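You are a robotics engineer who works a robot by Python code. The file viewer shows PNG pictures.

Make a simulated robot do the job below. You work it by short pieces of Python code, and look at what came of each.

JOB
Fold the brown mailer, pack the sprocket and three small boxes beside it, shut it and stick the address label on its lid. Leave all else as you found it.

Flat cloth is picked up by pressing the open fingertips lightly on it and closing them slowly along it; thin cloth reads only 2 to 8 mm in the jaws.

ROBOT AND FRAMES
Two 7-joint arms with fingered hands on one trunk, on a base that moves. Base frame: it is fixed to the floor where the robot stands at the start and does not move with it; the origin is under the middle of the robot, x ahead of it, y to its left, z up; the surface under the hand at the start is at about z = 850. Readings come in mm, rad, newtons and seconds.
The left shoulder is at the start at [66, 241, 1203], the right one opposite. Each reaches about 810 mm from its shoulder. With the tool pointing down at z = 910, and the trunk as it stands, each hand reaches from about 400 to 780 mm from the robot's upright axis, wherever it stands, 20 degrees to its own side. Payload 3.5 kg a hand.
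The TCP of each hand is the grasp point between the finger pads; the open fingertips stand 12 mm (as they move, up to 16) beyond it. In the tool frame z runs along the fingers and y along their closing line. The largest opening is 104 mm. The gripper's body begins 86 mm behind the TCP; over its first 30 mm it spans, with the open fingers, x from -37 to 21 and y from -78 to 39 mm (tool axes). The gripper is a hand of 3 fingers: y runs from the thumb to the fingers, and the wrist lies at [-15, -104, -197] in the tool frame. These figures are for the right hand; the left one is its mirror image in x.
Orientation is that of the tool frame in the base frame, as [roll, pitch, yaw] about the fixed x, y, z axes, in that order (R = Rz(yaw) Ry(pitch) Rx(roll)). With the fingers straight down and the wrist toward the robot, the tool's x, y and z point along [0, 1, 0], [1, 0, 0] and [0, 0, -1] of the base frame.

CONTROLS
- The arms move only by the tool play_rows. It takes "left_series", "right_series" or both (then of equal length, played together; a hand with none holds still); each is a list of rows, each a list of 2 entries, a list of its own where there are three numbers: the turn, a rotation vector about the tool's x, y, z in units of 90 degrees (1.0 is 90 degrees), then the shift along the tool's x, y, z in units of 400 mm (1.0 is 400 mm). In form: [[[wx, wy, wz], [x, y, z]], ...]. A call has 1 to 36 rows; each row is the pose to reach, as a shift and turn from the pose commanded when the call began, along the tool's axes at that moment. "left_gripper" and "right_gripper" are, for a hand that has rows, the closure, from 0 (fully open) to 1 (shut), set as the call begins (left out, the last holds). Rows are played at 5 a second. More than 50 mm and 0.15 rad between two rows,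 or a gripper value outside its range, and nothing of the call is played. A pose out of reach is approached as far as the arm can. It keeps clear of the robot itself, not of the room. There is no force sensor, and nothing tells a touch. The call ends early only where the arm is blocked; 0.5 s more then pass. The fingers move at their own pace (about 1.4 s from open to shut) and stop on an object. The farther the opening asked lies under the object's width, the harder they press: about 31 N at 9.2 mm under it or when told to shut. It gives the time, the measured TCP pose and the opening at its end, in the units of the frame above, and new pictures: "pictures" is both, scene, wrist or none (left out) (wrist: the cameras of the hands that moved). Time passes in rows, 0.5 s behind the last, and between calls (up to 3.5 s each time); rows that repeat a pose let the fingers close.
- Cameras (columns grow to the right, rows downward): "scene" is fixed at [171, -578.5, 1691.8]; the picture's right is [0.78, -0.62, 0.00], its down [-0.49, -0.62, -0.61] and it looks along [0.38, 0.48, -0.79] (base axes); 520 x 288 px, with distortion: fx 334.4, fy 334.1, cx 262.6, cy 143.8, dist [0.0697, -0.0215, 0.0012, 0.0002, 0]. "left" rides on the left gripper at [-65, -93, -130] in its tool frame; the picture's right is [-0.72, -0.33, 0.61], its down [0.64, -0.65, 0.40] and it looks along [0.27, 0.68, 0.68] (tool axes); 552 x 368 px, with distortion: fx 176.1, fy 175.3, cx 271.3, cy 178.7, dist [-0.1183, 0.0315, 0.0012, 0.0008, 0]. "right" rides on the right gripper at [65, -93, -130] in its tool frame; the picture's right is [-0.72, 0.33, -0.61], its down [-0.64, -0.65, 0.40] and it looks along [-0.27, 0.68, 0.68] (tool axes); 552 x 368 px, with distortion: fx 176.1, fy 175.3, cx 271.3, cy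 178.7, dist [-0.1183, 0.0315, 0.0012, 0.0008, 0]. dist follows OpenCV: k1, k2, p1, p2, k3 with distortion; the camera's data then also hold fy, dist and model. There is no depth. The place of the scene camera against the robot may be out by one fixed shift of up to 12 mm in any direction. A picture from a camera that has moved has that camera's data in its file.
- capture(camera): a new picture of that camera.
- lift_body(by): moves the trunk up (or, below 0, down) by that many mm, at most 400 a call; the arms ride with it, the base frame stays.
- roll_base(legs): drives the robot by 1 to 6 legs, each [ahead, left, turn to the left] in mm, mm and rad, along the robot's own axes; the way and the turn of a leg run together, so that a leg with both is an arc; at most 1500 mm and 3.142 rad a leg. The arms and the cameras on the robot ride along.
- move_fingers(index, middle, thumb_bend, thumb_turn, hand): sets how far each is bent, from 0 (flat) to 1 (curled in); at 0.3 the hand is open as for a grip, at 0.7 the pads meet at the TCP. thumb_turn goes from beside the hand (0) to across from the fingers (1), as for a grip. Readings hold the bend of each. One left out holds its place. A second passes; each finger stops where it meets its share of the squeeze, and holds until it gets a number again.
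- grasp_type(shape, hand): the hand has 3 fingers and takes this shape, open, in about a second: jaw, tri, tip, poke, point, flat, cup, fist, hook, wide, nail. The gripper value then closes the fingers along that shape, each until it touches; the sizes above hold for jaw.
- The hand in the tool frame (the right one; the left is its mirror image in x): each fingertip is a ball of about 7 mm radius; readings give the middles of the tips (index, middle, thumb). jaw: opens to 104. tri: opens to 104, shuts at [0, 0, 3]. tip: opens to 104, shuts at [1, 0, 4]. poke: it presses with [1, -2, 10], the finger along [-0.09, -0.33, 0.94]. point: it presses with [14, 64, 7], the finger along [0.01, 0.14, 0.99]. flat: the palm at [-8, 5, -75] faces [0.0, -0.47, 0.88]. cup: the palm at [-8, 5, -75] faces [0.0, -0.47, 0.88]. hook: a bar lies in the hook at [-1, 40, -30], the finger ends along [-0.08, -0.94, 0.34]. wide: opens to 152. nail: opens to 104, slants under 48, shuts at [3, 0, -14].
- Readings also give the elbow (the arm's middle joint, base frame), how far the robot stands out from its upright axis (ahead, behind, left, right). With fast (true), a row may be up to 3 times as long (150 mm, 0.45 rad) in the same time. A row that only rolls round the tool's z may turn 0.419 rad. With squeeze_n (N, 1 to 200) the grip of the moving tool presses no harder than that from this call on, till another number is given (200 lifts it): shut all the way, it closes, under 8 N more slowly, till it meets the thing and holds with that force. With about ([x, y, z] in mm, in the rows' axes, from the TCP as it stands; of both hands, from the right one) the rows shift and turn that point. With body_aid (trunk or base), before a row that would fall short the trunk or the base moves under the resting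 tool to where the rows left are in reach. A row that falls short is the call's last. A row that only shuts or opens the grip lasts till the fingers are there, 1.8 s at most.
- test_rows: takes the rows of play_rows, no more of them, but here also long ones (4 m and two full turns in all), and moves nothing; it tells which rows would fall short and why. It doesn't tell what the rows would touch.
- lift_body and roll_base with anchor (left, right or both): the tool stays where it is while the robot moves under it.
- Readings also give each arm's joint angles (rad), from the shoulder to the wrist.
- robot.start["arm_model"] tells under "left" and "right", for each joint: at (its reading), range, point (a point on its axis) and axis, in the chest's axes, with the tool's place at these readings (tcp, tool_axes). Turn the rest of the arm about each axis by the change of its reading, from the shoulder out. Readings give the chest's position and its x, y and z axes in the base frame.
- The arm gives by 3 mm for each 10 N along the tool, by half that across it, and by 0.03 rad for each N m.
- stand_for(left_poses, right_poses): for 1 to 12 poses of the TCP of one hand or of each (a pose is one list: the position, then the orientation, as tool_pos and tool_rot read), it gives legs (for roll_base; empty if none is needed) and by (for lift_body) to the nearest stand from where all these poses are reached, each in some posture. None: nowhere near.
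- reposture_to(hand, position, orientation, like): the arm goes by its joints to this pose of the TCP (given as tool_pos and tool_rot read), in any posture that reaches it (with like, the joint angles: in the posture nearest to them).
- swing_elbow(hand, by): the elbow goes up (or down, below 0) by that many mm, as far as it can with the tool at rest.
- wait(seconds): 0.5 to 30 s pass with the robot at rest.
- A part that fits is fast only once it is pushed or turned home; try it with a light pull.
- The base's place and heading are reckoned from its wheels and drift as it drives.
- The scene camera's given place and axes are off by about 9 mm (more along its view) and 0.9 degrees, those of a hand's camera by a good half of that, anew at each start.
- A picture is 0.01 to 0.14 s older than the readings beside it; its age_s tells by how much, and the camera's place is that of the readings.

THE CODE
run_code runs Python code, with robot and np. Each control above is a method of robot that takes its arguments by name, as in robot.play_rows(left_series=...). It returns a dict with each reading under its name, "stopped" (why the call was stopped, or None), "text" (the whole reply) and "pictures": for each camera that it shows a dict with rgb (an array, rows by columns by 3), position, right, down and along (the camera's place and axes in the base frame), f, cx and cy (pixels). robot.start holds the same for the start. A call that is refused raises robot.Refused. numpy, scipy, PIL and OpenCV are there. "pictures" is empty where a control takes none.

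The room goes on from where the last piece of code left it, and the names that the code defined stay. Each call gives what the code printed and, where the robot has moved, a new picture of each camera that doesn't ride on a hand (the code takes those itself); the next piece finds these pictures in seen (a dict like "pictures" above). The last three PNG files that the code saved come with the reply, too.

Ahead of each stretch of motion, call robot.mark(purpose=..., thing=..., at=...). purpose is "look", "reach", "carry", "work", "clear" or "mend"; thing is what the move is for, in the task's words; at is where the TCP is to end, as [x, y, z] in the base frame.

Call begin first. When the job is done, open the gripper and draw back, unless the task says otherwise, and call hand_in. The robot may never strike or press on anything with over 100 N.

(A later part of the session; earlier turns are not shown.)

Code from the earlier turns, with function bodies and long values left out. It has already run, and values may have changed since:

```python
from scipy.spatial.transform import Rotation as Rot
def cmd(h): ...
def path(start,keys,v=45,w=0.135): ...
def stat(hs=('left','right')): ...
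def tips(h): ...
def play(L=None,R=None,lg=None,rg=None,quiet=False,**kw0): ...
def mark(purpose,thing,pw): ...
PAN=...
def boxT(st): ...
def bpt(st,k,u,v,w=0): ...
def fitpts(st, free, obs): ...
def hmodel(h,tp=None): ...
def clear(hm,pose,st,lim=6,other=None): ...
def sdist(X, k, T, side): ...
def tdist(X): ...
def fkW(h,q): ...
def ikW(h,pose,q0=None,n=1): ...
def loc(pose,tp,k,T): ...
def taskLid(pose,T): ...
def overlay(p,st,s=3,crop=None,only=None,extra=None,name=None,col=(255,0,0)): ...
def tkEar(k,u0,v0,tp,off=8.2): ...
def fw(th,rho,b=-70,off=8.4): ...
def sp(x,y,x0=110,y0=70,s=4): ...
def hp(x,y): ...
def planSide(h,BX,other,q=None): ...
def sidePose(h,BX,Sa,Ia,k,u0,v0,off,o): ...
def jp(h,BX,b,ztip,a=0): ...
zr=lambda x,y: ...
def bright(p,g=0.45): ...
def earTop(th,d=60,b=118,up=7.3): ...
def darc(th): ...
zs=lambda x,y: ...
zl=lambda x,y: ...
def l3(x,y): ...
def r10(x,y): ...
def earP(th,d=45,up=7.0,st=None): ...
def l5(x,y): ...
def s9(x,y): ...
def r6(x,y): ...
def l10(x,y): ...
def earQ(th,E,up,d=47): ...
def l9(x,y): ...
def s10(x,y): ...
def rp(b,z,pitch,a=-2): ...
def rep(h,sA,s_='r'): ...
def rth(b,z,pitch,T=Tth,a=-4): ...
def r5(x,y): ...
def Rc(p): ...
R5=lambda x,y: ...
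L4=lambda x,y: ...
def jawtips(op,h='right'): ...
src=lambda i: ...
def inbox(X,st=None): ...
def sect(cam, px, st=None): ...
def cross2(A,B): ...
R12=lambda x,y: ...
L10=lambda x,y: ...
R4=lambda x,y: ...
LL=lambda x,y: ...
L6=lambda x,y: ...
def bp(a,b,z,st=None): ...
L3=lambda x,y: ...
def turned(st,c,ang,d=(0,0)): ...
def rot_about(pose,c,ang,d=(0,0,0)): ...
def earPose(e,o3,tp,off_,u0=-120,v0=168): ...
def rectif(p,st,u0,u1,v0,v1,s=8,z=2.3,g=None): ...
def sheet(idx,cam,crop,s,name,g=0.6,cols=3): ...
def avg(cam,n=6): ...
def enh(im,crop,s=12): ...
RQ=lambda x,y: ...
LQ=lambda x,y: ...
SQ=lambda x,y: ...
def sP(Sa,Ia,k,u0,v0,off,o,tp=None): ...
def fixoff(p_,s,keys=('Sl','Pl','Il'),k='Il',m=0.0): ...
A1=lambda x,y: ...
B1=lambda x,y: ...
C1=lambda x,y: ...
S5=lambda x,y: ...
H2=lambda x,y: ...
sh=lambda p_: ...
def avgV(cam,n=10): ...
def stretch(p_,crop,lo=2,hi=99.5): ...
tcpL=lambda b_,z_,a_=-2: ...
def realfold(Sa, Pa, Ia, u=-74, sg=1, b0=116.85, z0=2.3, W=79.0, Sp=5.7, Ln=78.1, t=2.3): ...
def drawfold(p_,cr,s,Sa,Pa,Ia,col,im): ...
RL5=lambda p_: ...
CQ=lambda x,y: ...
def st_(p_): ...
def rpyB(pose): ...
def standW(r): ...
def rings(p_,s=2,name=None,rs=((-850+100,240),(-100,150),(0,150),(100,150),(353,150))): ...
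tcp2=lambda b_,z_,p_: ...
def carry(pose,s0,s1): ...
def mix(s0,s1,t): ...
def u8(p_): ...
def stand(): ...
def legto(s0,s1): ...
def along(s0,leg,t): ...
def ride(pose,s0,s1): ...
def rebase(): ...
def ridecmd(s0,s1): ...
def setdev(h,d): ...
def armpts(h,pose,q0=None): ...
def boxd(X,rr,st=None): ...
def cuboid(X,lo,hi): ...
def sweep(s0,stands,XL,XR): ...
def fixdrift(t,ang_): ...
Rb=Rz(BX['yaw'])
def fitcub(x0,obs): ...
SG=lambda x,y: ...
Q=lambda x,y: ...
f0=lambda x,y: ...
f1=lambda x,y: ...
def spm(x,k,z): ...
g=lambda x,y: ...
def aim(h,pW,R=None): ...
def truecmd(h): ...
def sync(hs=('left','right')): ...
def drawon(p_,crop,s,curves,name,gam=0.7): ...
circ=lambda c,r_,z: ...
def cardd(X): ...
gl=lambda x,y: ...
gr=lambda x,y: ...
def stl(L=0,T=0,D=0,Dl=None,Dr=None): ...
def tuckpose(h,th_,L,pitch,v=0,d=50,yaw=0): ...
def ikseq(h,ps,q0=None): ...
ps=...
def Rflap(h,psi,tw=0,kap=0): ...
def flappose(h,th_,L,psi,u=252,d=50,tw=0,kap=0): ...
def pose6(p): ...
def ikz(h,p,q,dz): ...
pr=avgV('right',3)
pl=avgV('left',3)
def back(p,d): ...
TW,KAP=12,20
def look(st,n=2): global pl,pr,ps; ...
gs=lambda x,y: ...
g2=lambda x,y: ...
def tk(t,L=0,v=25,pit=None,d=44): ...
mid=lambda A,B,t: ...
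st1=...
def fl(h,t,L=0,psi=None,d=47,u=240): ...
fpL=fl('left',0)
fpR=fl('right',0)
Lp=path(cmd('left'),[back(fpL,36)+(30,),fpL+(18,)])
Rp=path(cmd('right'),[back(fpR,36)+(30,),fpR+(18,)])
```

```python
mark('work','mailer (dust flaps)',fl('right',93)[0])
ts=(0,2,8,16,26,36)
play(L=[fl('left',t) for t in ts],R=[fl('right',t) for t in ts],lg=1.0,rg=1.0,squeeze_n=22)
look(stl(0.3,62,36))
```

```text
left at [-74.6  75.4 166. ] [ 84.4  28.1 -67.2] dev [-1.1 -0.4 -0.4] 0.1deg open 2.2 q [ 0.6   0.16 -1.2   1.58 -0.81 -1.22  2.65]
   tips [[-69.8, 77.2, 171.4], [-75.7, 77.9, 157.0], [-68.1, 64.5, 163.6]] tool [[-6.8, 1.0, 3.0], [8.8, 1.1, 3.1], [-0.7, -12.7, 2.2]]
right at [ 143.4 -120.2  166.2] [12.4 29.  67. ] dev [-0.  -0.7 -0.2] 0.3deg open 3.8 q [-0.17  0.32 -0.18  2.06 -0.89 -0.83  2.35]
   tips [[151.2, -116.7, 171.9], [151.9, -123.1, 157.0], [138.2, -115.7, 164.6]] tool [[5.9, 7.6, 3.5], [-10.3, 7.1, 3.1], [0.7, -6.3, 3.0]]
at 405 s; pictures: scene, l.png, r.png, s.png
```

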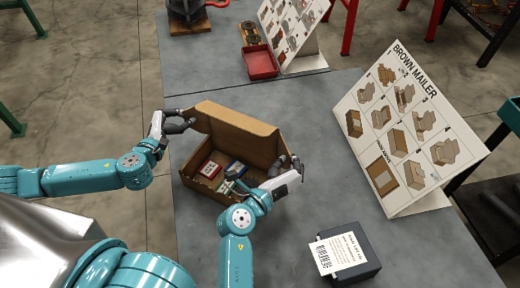

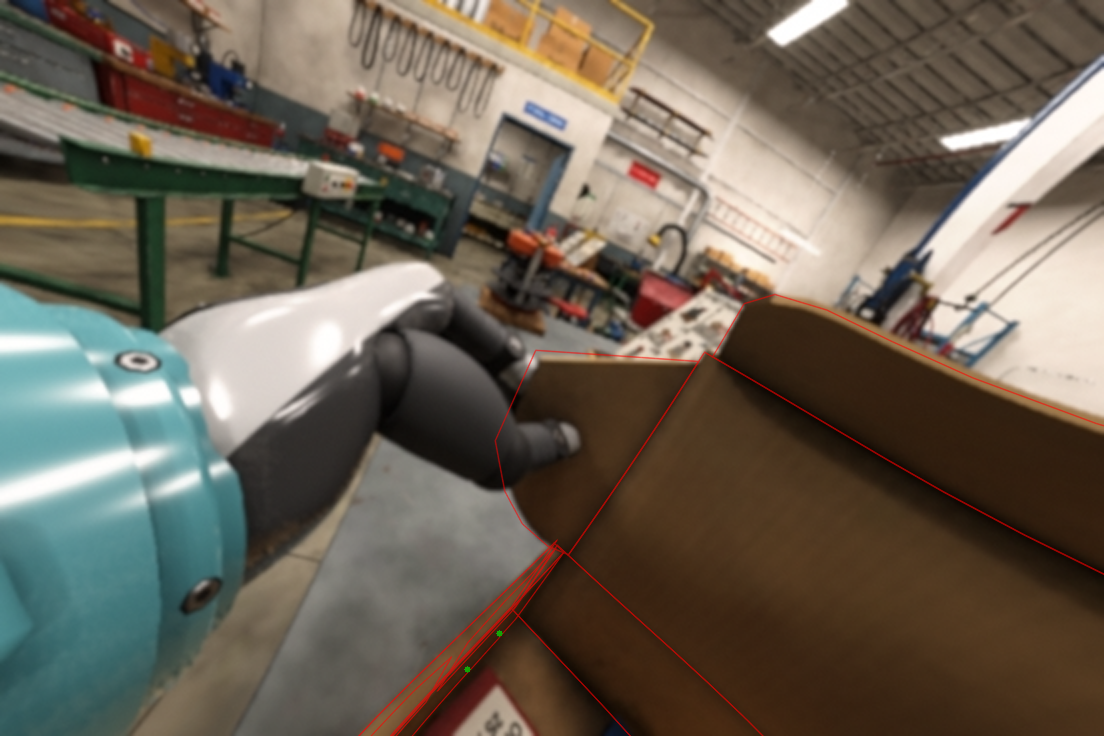

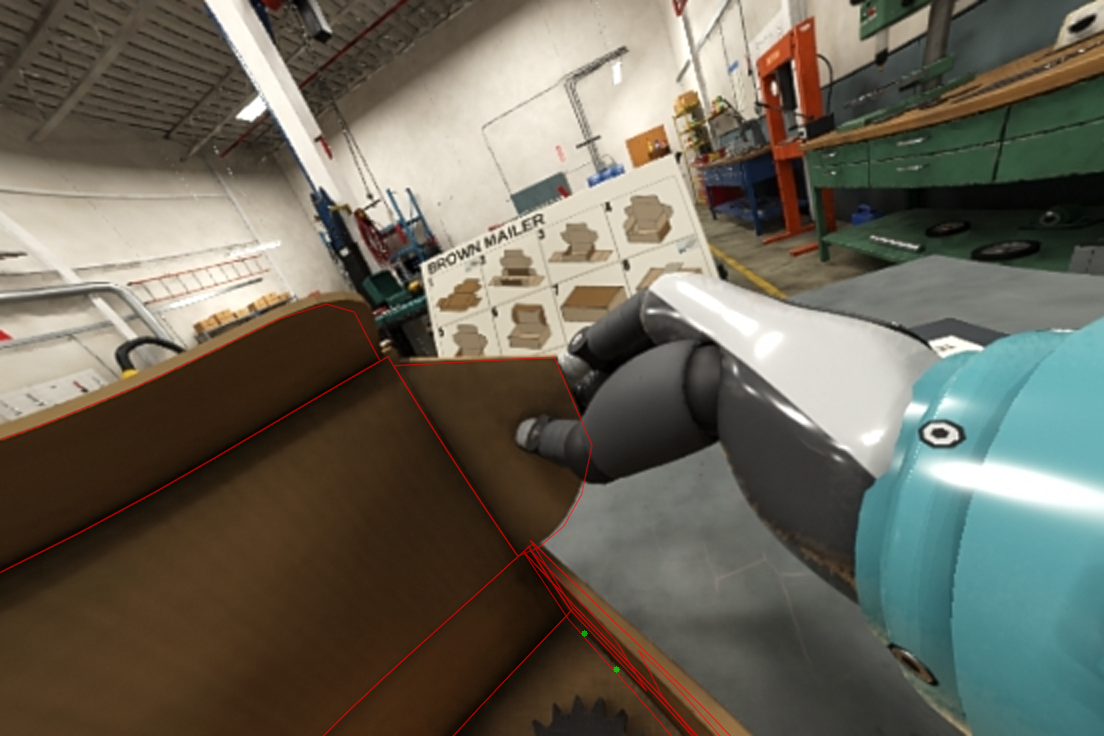

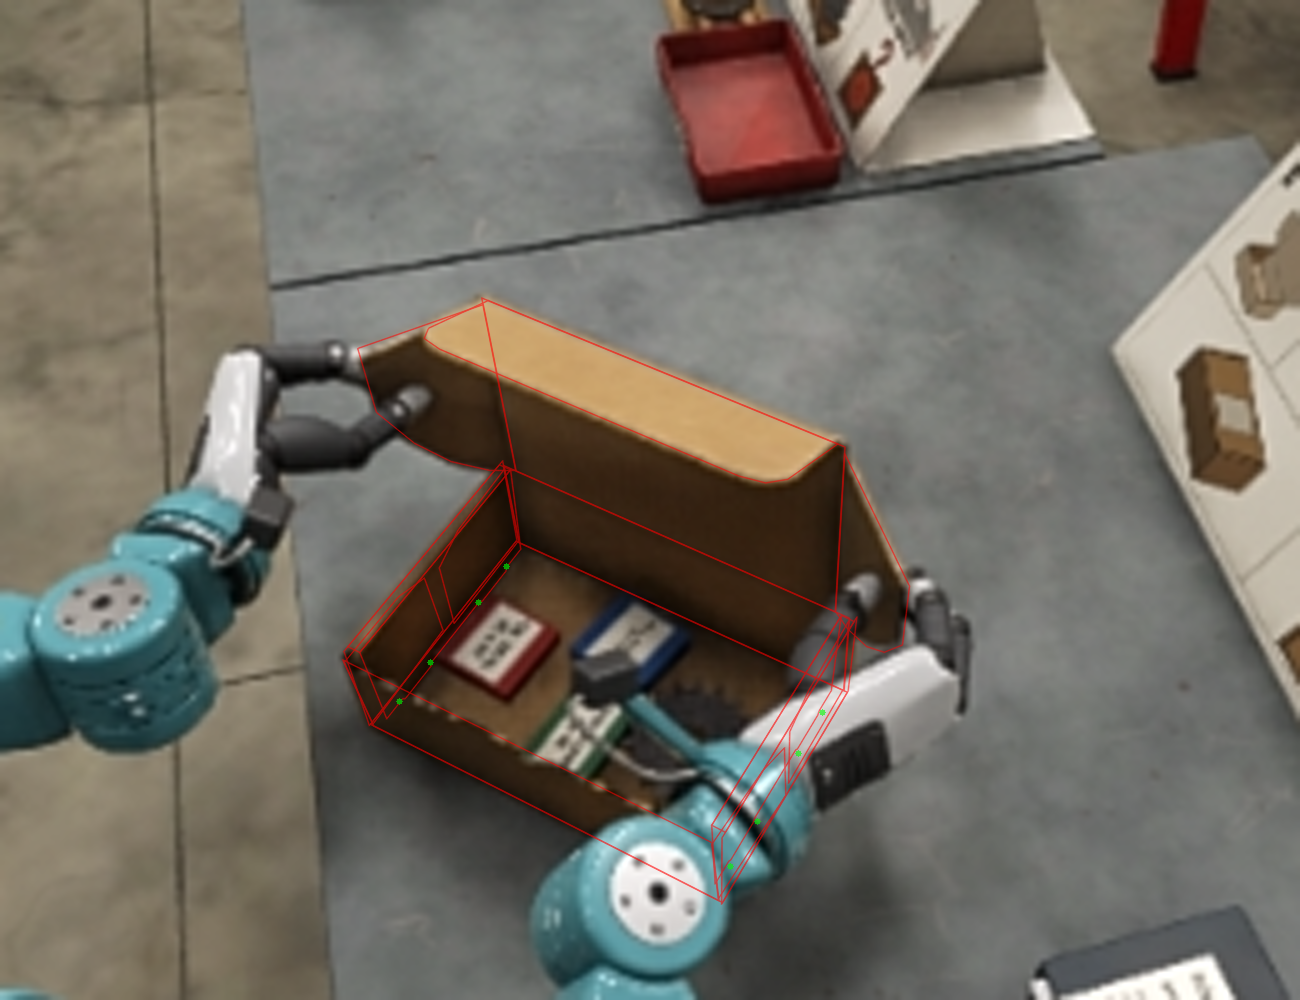

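```python
OFF={'left':np.array([0,-4.,0]),'right':np.zeros(3)}
def fo(h,t,L=0,k=1,**kw):
    p,R_=fl(h,t,L,**kw); return (p-R_@OFF[h]*k,R_)
ts=(44,53,62,71,79,85,89)
play(L=[fo('left',t,-1,min(1,(i+1)/3)) for i,t in enumerate(ts)],R=[fo('right',t,-1) for t in ts],lg=1.0,rg=1.0,squeeze_n=13)
look(stl(-1,62,89))
```

```text
left at [-59.   43.2 167. ] [ 87.9  28.1 -66.9] dev [ 0.3  2.2 -0.6] 0.3deg open 1.6 q [ 0.58  0.04 -1.24  1.53 -0.87 -1.34  2.64]
   tips [[-55.5, 46.4, 170.7], [-61.6, 43.3, 156.6], [-51.8, 32.7, 165.9]] tool [[-4.7, 2.1, 3.0], [10.6, -0.8, 1.5], [-2.0, -12.6, 1.7]]
right at [ 104.7 -109.1  167.7] [ 8.  28.3 67.2] dev [ 1.1 -1.2  0.8] 0.4deg open 4.7 q [-0.15  0.23 -0.31  2.07 -1.05 -0.97  2.38]
   tips [[114.9, -107.0, 172.8], [110.3, -112.6, 158.6], [98.9, -105.3, 167.2]] tool [[4.9, 9.8, 3.7], [-10.1, 4.6, 2.0], [1.3, -6.7, 1.4]]
at 407 s; pictures: scene, l.png, r.png, s.png
```

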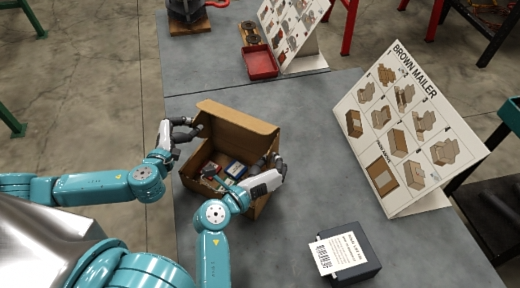

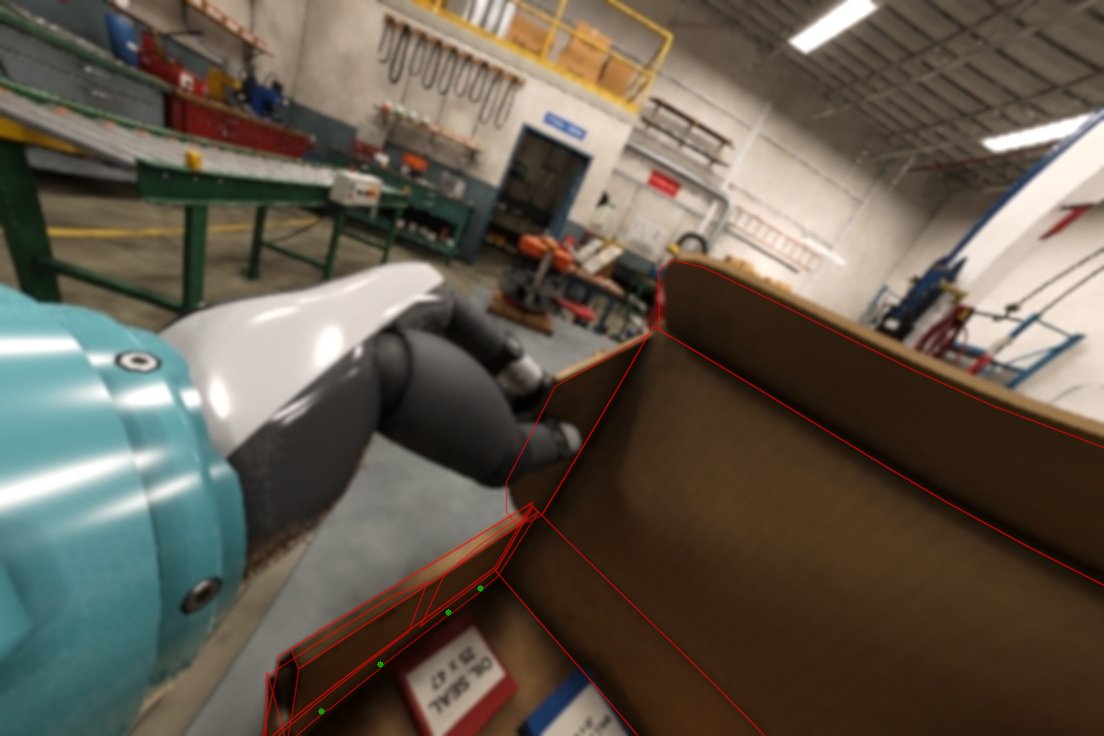

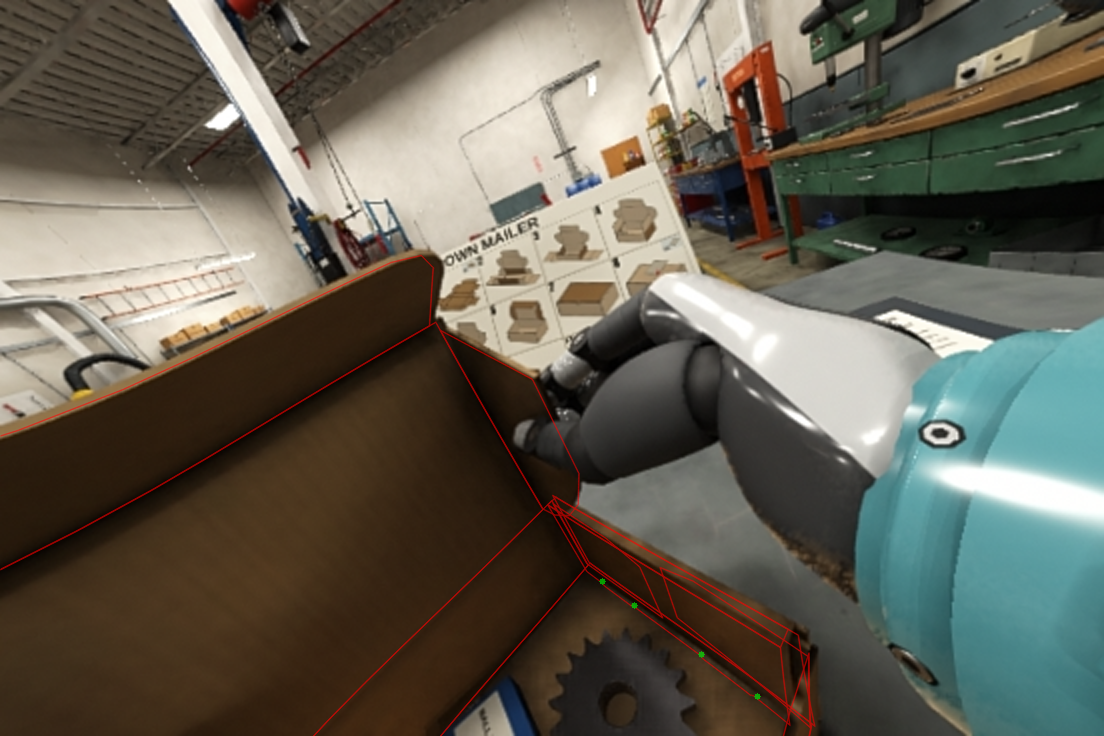

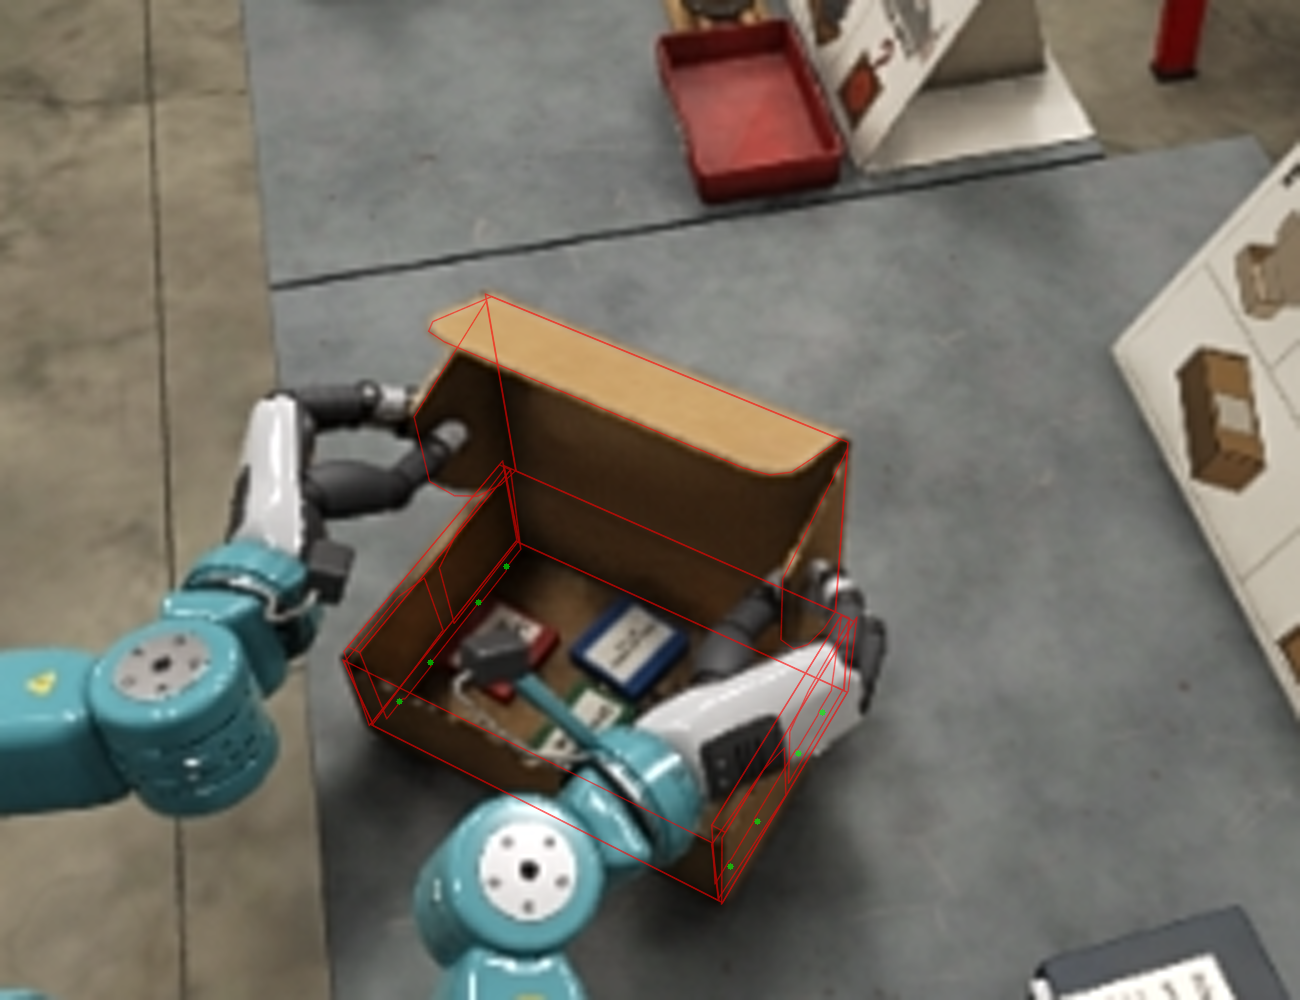

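```python
st=stl(-1,62,89)
def polyp(st,k,n=6):
    Q=np.array(PAN[k][3],float); Q=np.vstack([Q,Q[:1]]); return np.array([bpt(st,k,*(Q[i]+(Q[i+1]-Q[i])*t)) for i in range(len(Q)-1) for t in np.linspace(0,1,n)])
drawon(avgV('left',4),(215,150,355,310),7,[(polyp(st,'Dl'),'red'),(polyp(st,'Pl'),'cyan')],'l.png',gam=.55)
drawon(avgV('right',4),(205,150,345,310),7,[(polyp(st,'Dr'),'red'),(polyp(st,'Pr'),'cyan')],'r.png',gam=.55)
for h,k in (('left','Dl'),('right','Dr')):
    Rt,tt=boxT(st)[k]; print(h,((tips(h)-tt)@Rt).round(1), inbox(tips(h)).round(1))
print([ (k,inbox(polyp(st,k,2)).round(1)[::2].tolist()) for k in ('Pl','Pr')])
```

```text
left [[246.1 148.8  -5.2]
 [232.  155.2  -7.6]
 [241.3 156.3   6.9]] [[ 33.4 112.9 170.7]
 [ 27.1 115.4 156.6]
 [ 25.7 100.9 165.9]]
right [[ 248.2 -148.8   -8.7]
 [ 234.  -156.1   -8.9]
 [ 242.6 -158.     4.5]] [[  33.5 -116.4  172.8]
 [  26.2 -116.7  158.6]
 [  24.1 -103.3  167.2]]
[('Pl', [[-74.0, 118.0, 80.1], [74.0, 118.0, 80.1], [74.0, 110.0, 80.1], [-74.0, 110.0, 80.1]]), ('Pr', [[-74.0, -119.2, 80.1], [74.0, -119.2, 80.1], [74.0, -111.3, 80.5], [-74.0, -111.3, 80.5]])]
at 407 s; pictures: l.png, r.png
```

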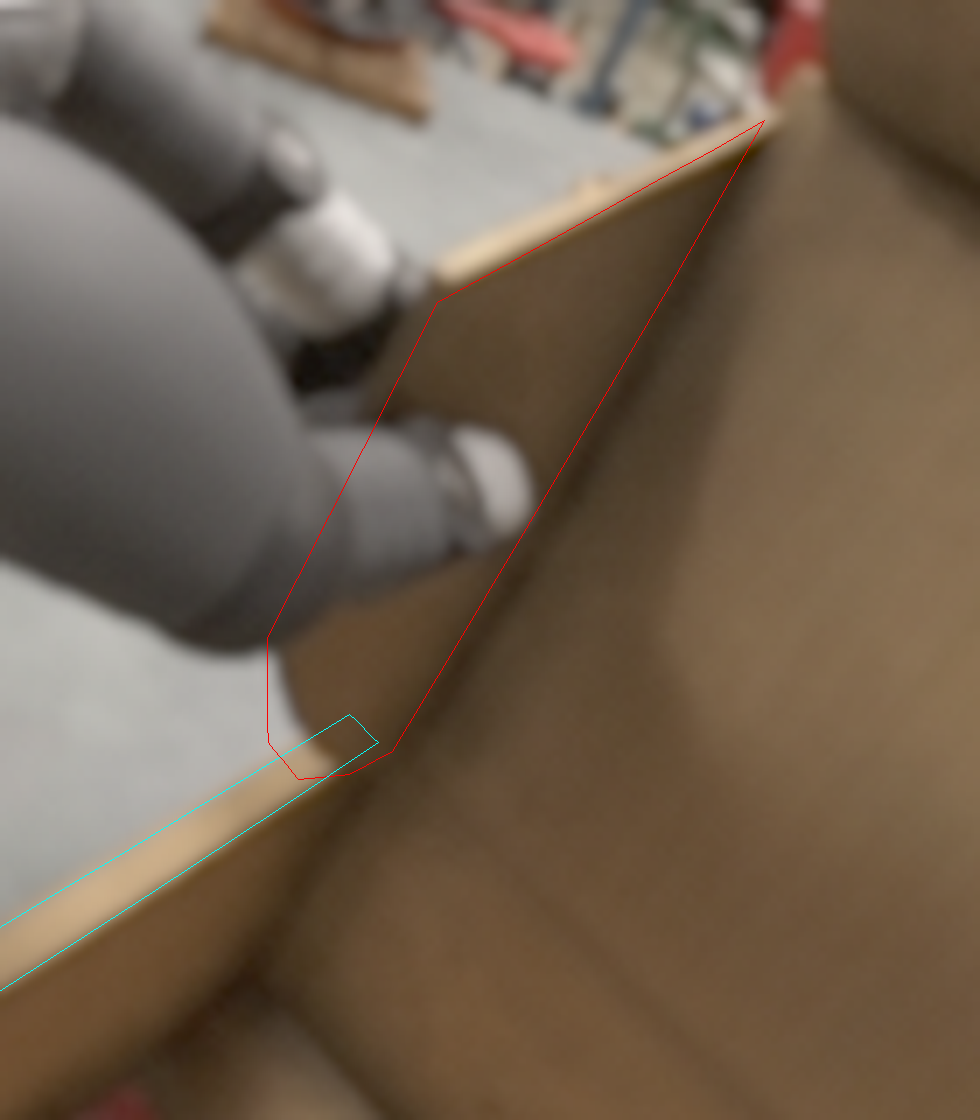

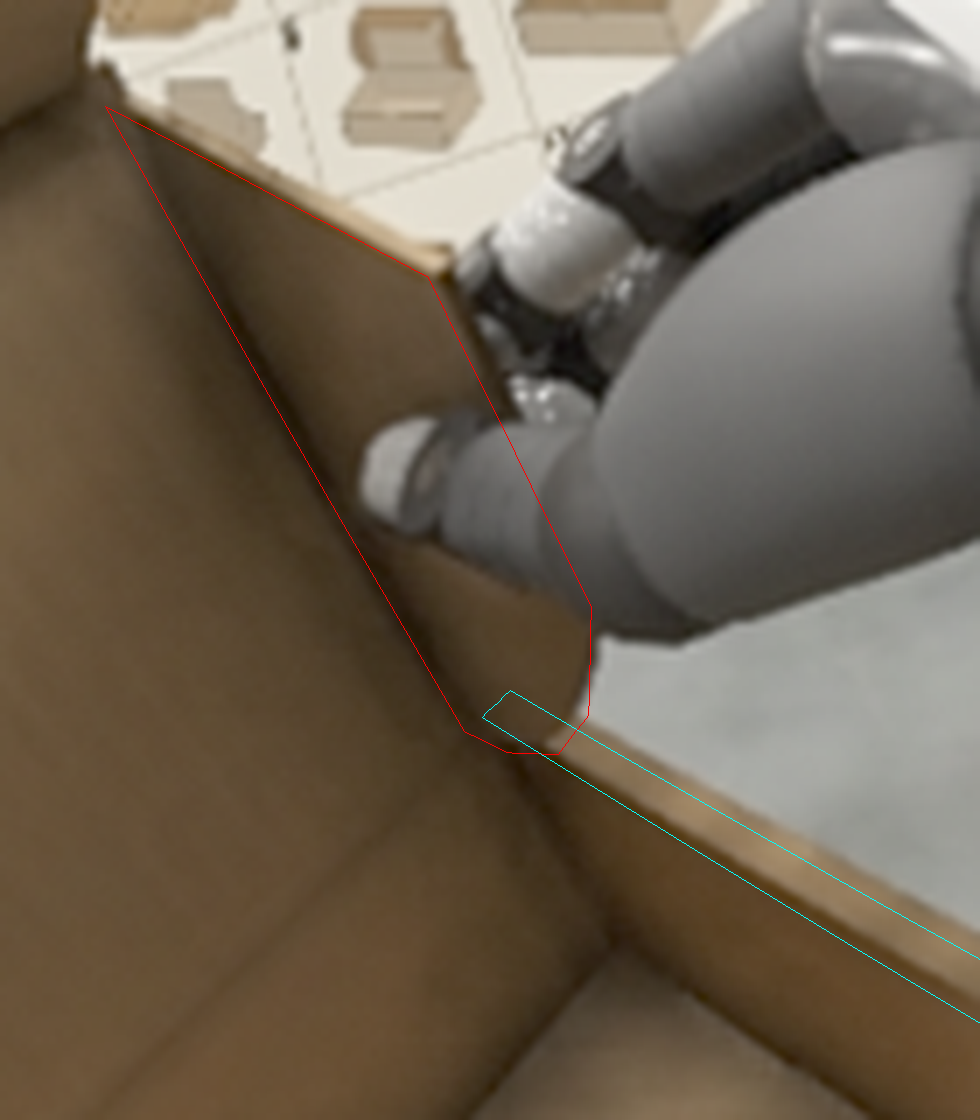

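```python
sync()
HG=bpt(stl(0,0,0),'L',155,0); eb=Rb@[0,1,0]
def about_hinge(p,dL): return HG+Rot.from_rotvec(-eb*np.radians(dL)).apply(p-HG)
PIN={}; 
for h,s in (('left',1),('right',-1)):
    t_=tips(h); c_=(t_[:2].mean(0)+t_[2])/2; pc,Rc2=cmd(h); PIN[h]=(c_-s*5.0*eb, pc-c_, Rc2)
def lidp(h,dL): c_,o_,R_=PIN[h]; return (about_hinge(c_,dL)+o_,R_)
print(inbox(HG),inbox(lidp('left',0)[0]),inbox(lidp('left',38)[0]))
mark('work','mailer (lid)',lidp('right',39)[0])
ds=(0,2,7,13,20)
play(L=[lidp('left',d) for d in ds],R=[lidp('right',d) for d in ds])
look(stl(19,62,94))
```

```text
[75.12998609 -0.         79.58804407] [ 27.17466432 106.23306516 166.93199179] [-15.27670266 106.23306516 119.84712184]
left at [-74.7  19.2 149.7] [ 87.6  28.6 -67.4] dev [-2.4  1.4  4. ] 0.4deg open 1.8 q [ 0.51  0.06 -1.28  1.55 -0.95 -1.37  2.68]
   tips [[-71.6, 24.1, 153.9], [-75.6, 21.0, 137.8], [-68.2, 8.9, 148.2]] tool [[-5.0, 3.9, 3.4], [11.3, -0.2, 4.1], [-1.3, -12.1, 1.4]]
right at [  85.5 -125.6  147. ] [ 9.  29.4 67.4] dev [ 3.7 -0.6  2.2] 0.7deg open 4.9 q [-0.23  0.22 -0.34  2.06 -1.17 -0.96  2.49]
   tips [[95.5, -124.2, 153.9], [92.2, -129.4, 137.4], [79.6, -121.3, 145.0]] tool [[6.3, 10.2, 2.5], [-10.7, 5.6, 2.3], [0.1, -7.2, 2.3]]
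at 408 s; pictures: scene, l.png, r.png, s.png
```

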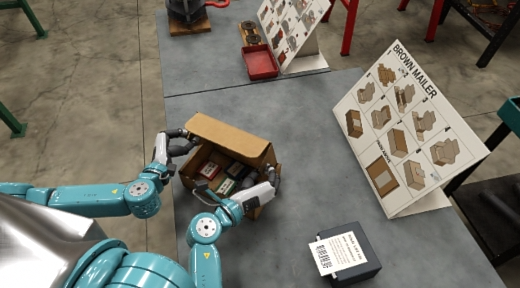

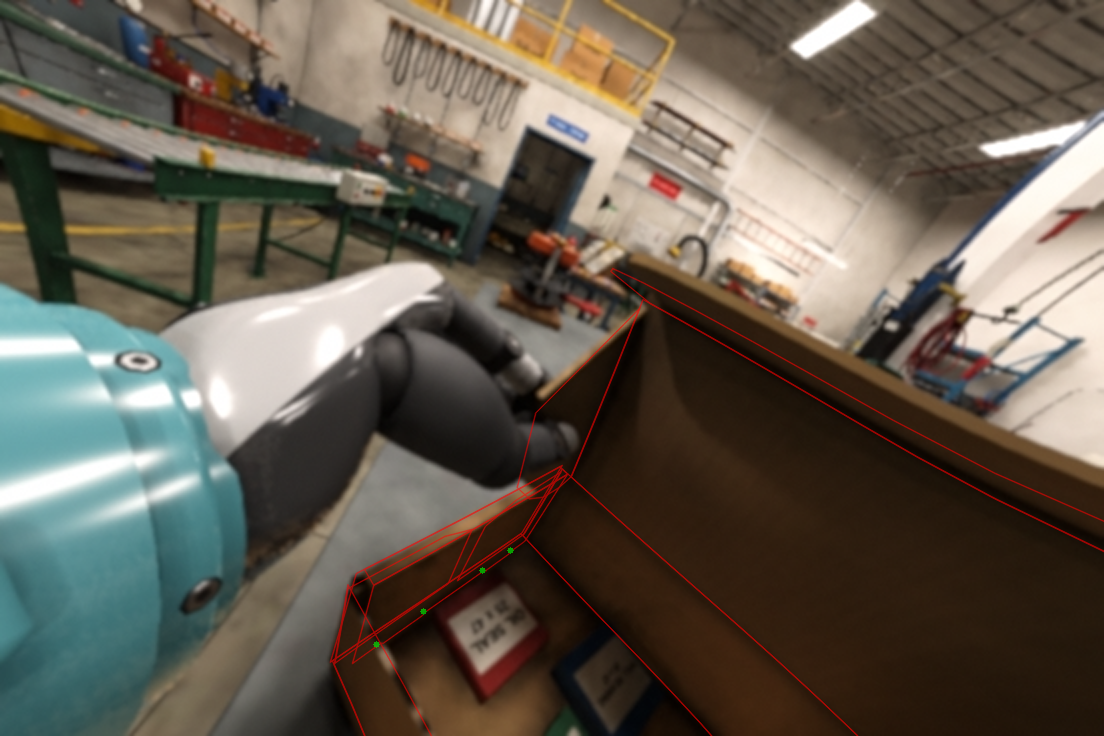

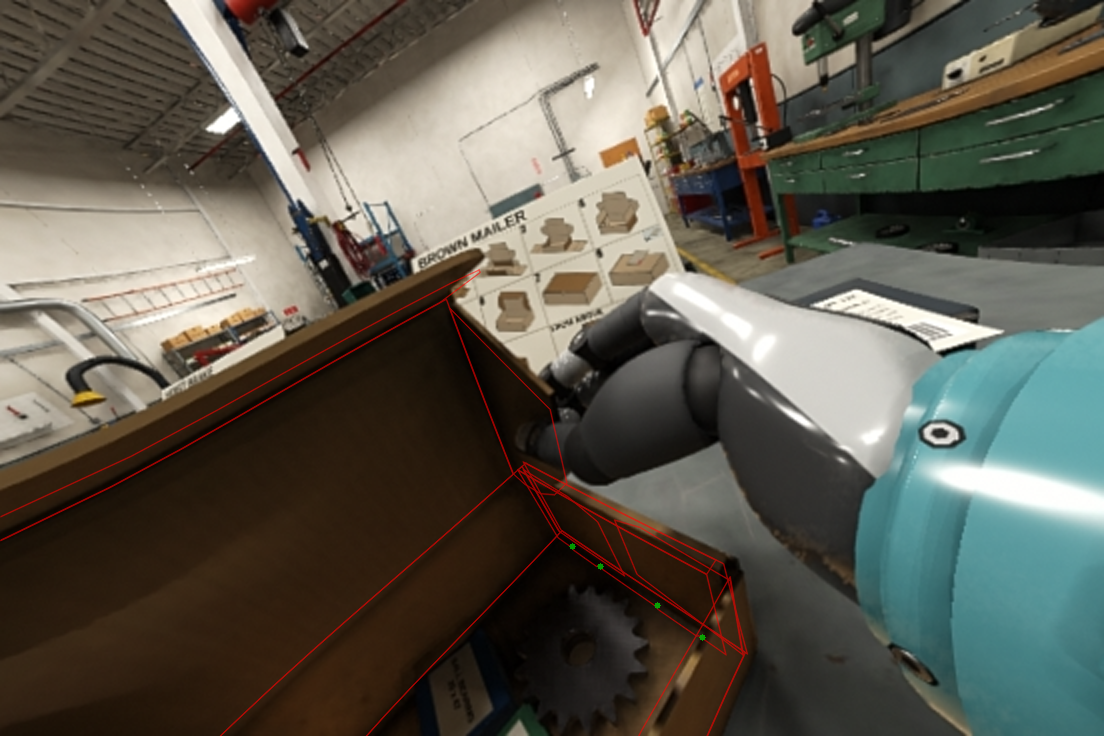

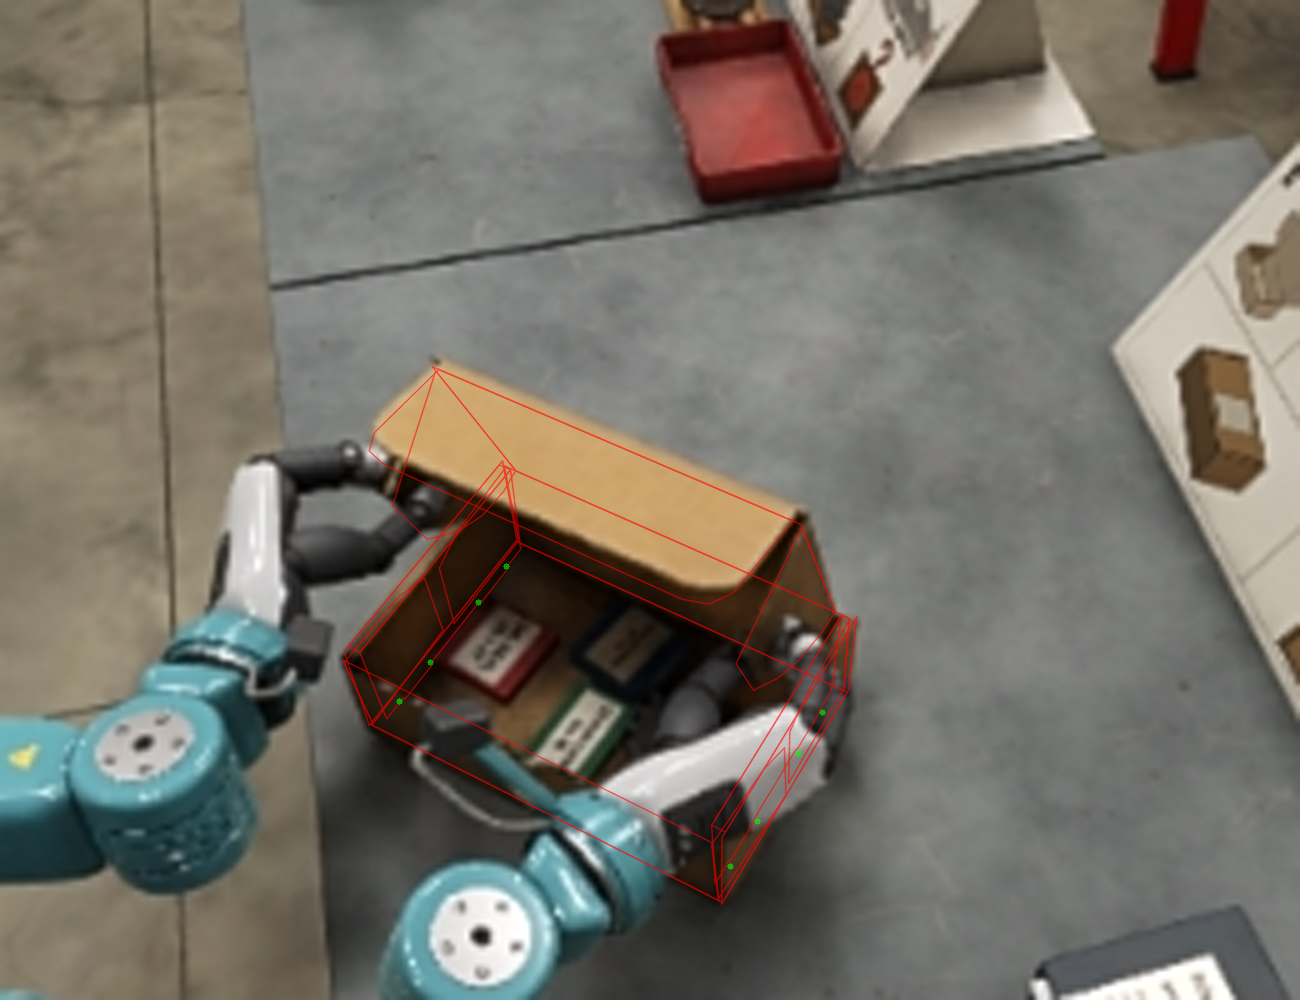

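```python
st=stl(17,62,91)
drawon(avgV('left',4),(215,150,355,310),7,[(polyp(st,'Dl'),'red'),(polyp(st,'Pl'),'cyan')],'l.png',gam=.5)
drawon(avgV('right',4),(205,150,345,310),7,[(polyp(st,'Dr'),'red'),(polyp(st,'Pr'),'cyan')],'r.png',gam=.5)
drawon(avgV('scene',6),(235,130,295,200),14,[],'s.png',gam=.6)
for h,k in (('left','Dl'),('right','Dr')):
    Rt,tt=boxT(st)[k]; print(h,((tips(h)-tt)@Rt).round(1), inbox(tips(h)).round(1))
sync(); stat()
```

```text
left [[247.  149.6  -3.6]
 [233.3 159.3  -4.7]
 [244.4 160.1   8.8]] [[  6.1 109.9 153.9]
 [  1.1 110.8 137.8]
 [ -2.9  97.2 148.2]]
right [[ 246.5 -148.    -7.2]
 [ 232.7 -158.9   -8.4]
 [ 240.6 -159.1    6.3]] [[   7.7 -113.5  153.9]
 [   1.7 -114.5  137.4]
 [  -0.7  -99.8  145. ]]
left at [-74.7  19.2 149.7] [ 87.6  28.6 -67.4] dev [-2.2  1.   3.6] 0.4deg open 1.8 q [ 0.51  0.06 -1.28  1.55 -0.95 -1.37  2.68]
   tips [[-71.6, 24.1, 153.9], [-75.6, 21.0, 137.8], [-68.2, 8.9, 148.2]] tool [[-5.0, 3.9, 3.4], [11.3, -0.2, 4.1], [-1.3, -12.1, 1.4]]
right at [  85.5 -125.6  147. ] [ 9.  29.4 67.4] dev [ 3.2 -1.   2.4] 0.7deg open 4.9 q [-0.23  0.22 -0.34  2.06 -1.17 -0.96  2.49]
   tips [[95.5, -124.2, 153.9], [92.2, -129.4, 137.4], [79.6, -121.3, 145.0]] tool [[6.3, 10.2, 2.5], [-10.7, 5.6, 2.3], [0.1, -7.2, 2.3]]
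at 408 s; pictures: scene, l.png, r.png, s.png
```

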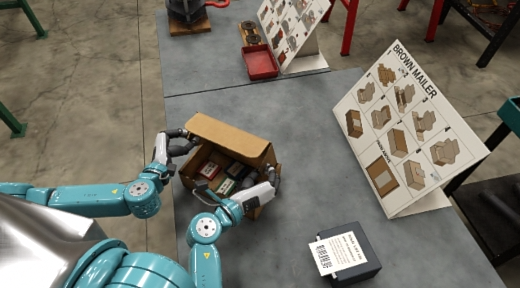

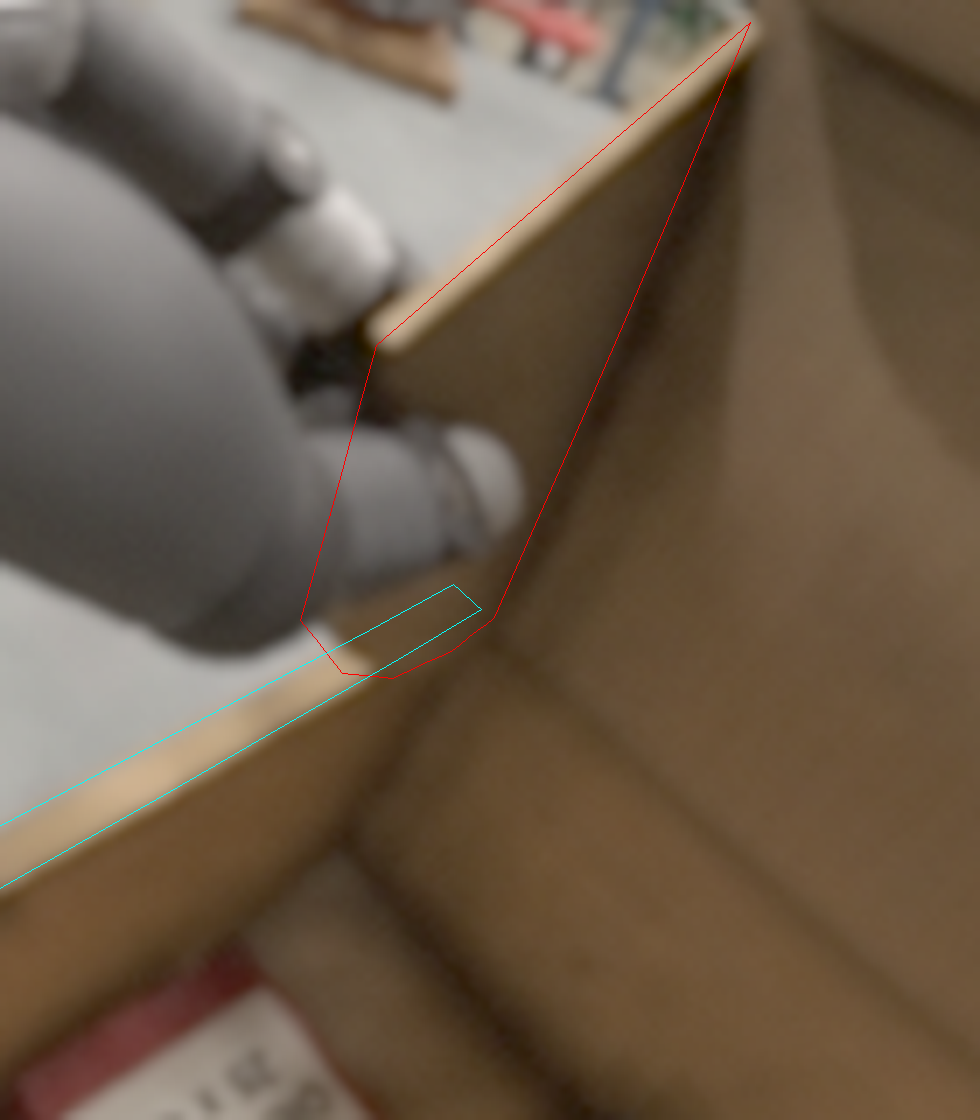

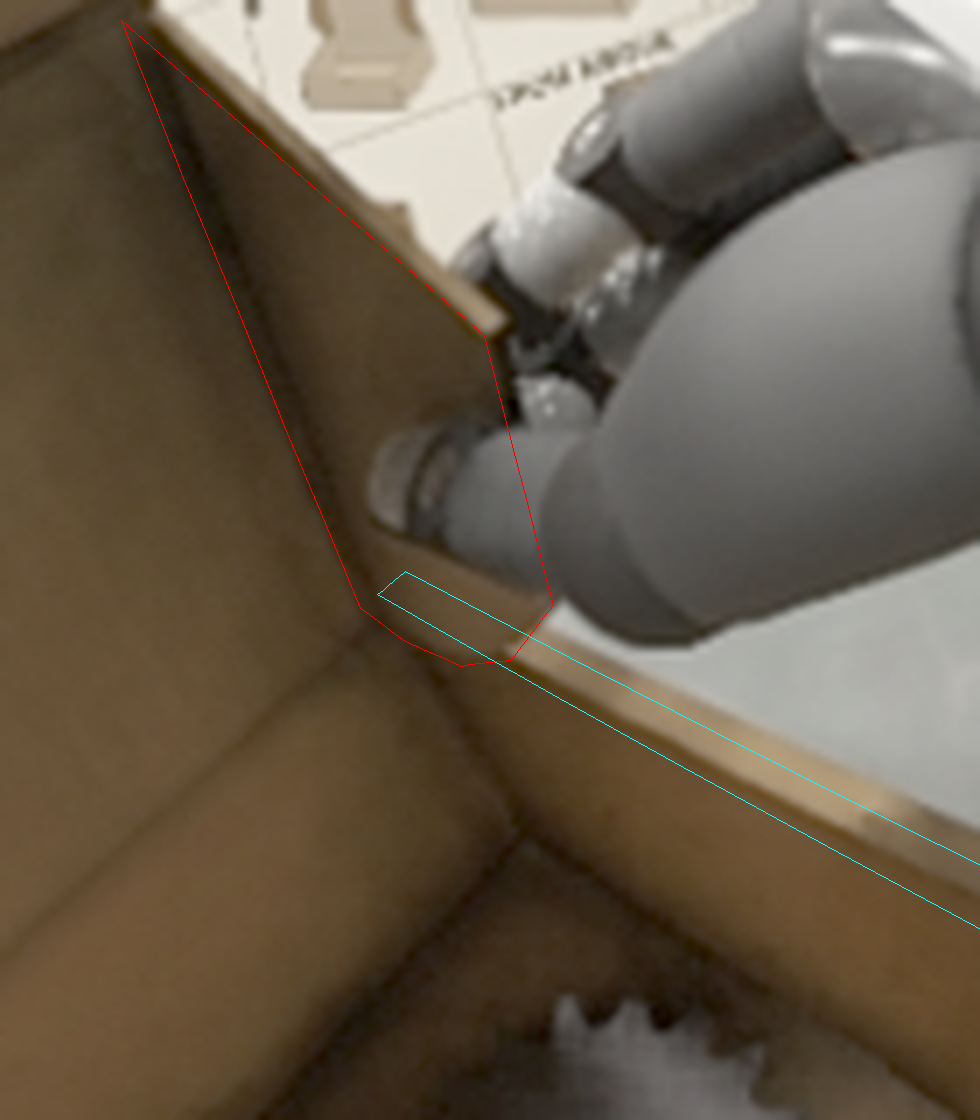

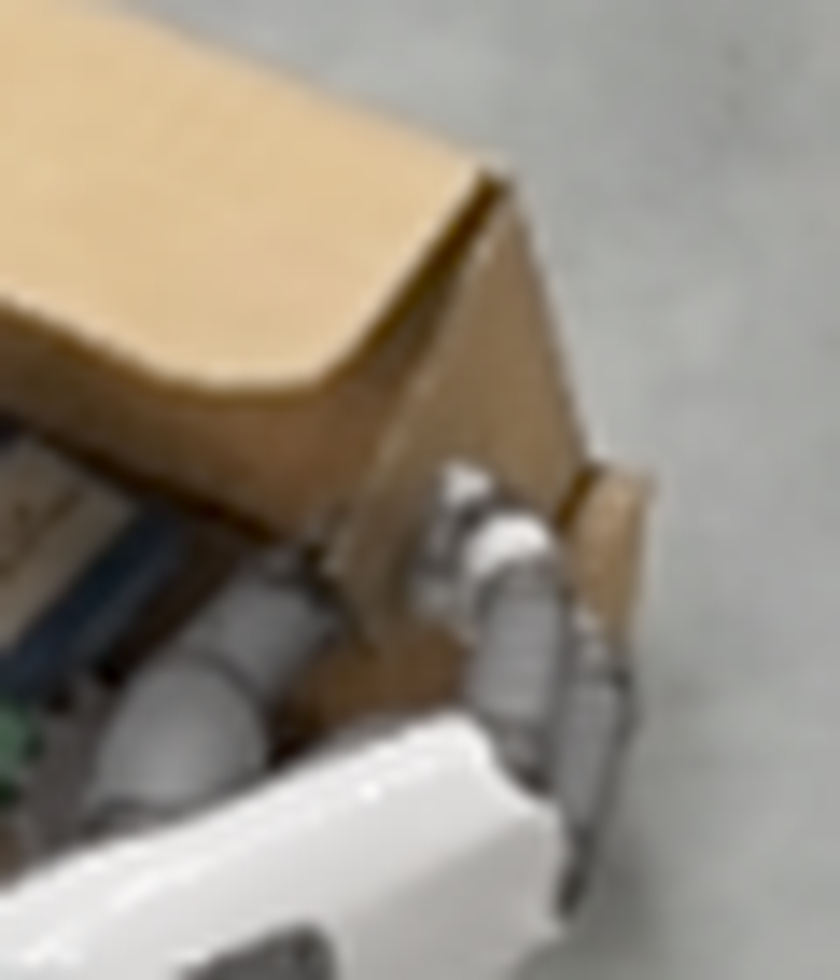

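```python
for h,s in (('left',1),('right',-1)): PIN[h]=(PIN[h][0]-s*1.5*eb,)+PIN[h][1:]
ds=(25,31,37,42)
play(L=[lidp('left',d) for d in ds],R=[lidp('right',d) for d in ds])
look(stl(39,60,93))
for h in ('left','right'): print(inbox(tips(h)).round(1))
```

```text
left at [-85.5   2.8 118.1] [ 87.4  28.9 -67.4] dev [-1.8 -0.1  4.6] 0.6deg open 2.1 q [ 0.47  0.06 -1.32  1.49 -1.   -1.37  2.78]
   tips [[-82.3, 7.7, 122.3], [-87.0, 5.2, 107.4], [-79.2, -6.7, 114.8]] tool [[-5.0, 3.9, 3.4], [10.5, 0.7, 3.4], [0.5, -11.7, 2.1]]
right at [  69.7 -140.5  115.7] [ 8.7 29.3 67.4] dev [ 1.7 -2.4  3.7] 0.8deg open 6.6 q [-0.29  0.21 -0.36  1.98 -1.3  -0.93  2.64]
   tips [[80.6, -138.1, 123.3], [77.3, -143.8, 107.2], [63.9, -136.2, 113.7]] tool [[7.3, 10.8, 3.5], [-9.6, 6.5, 2.7], [0.1, -7.2, 2.3]]
[[-13.2 107.  122.3]
 [-18.2 108.7 107.4]
 [-21.8  94.9 114.8]]
[[ -12.5 -111.7  123.3]
 [ -19.  -113.1  107.2]
 [ -22.3  -98.   113.7]]
at 409 s; pictures: scene, l.png, r.png, s.png
```

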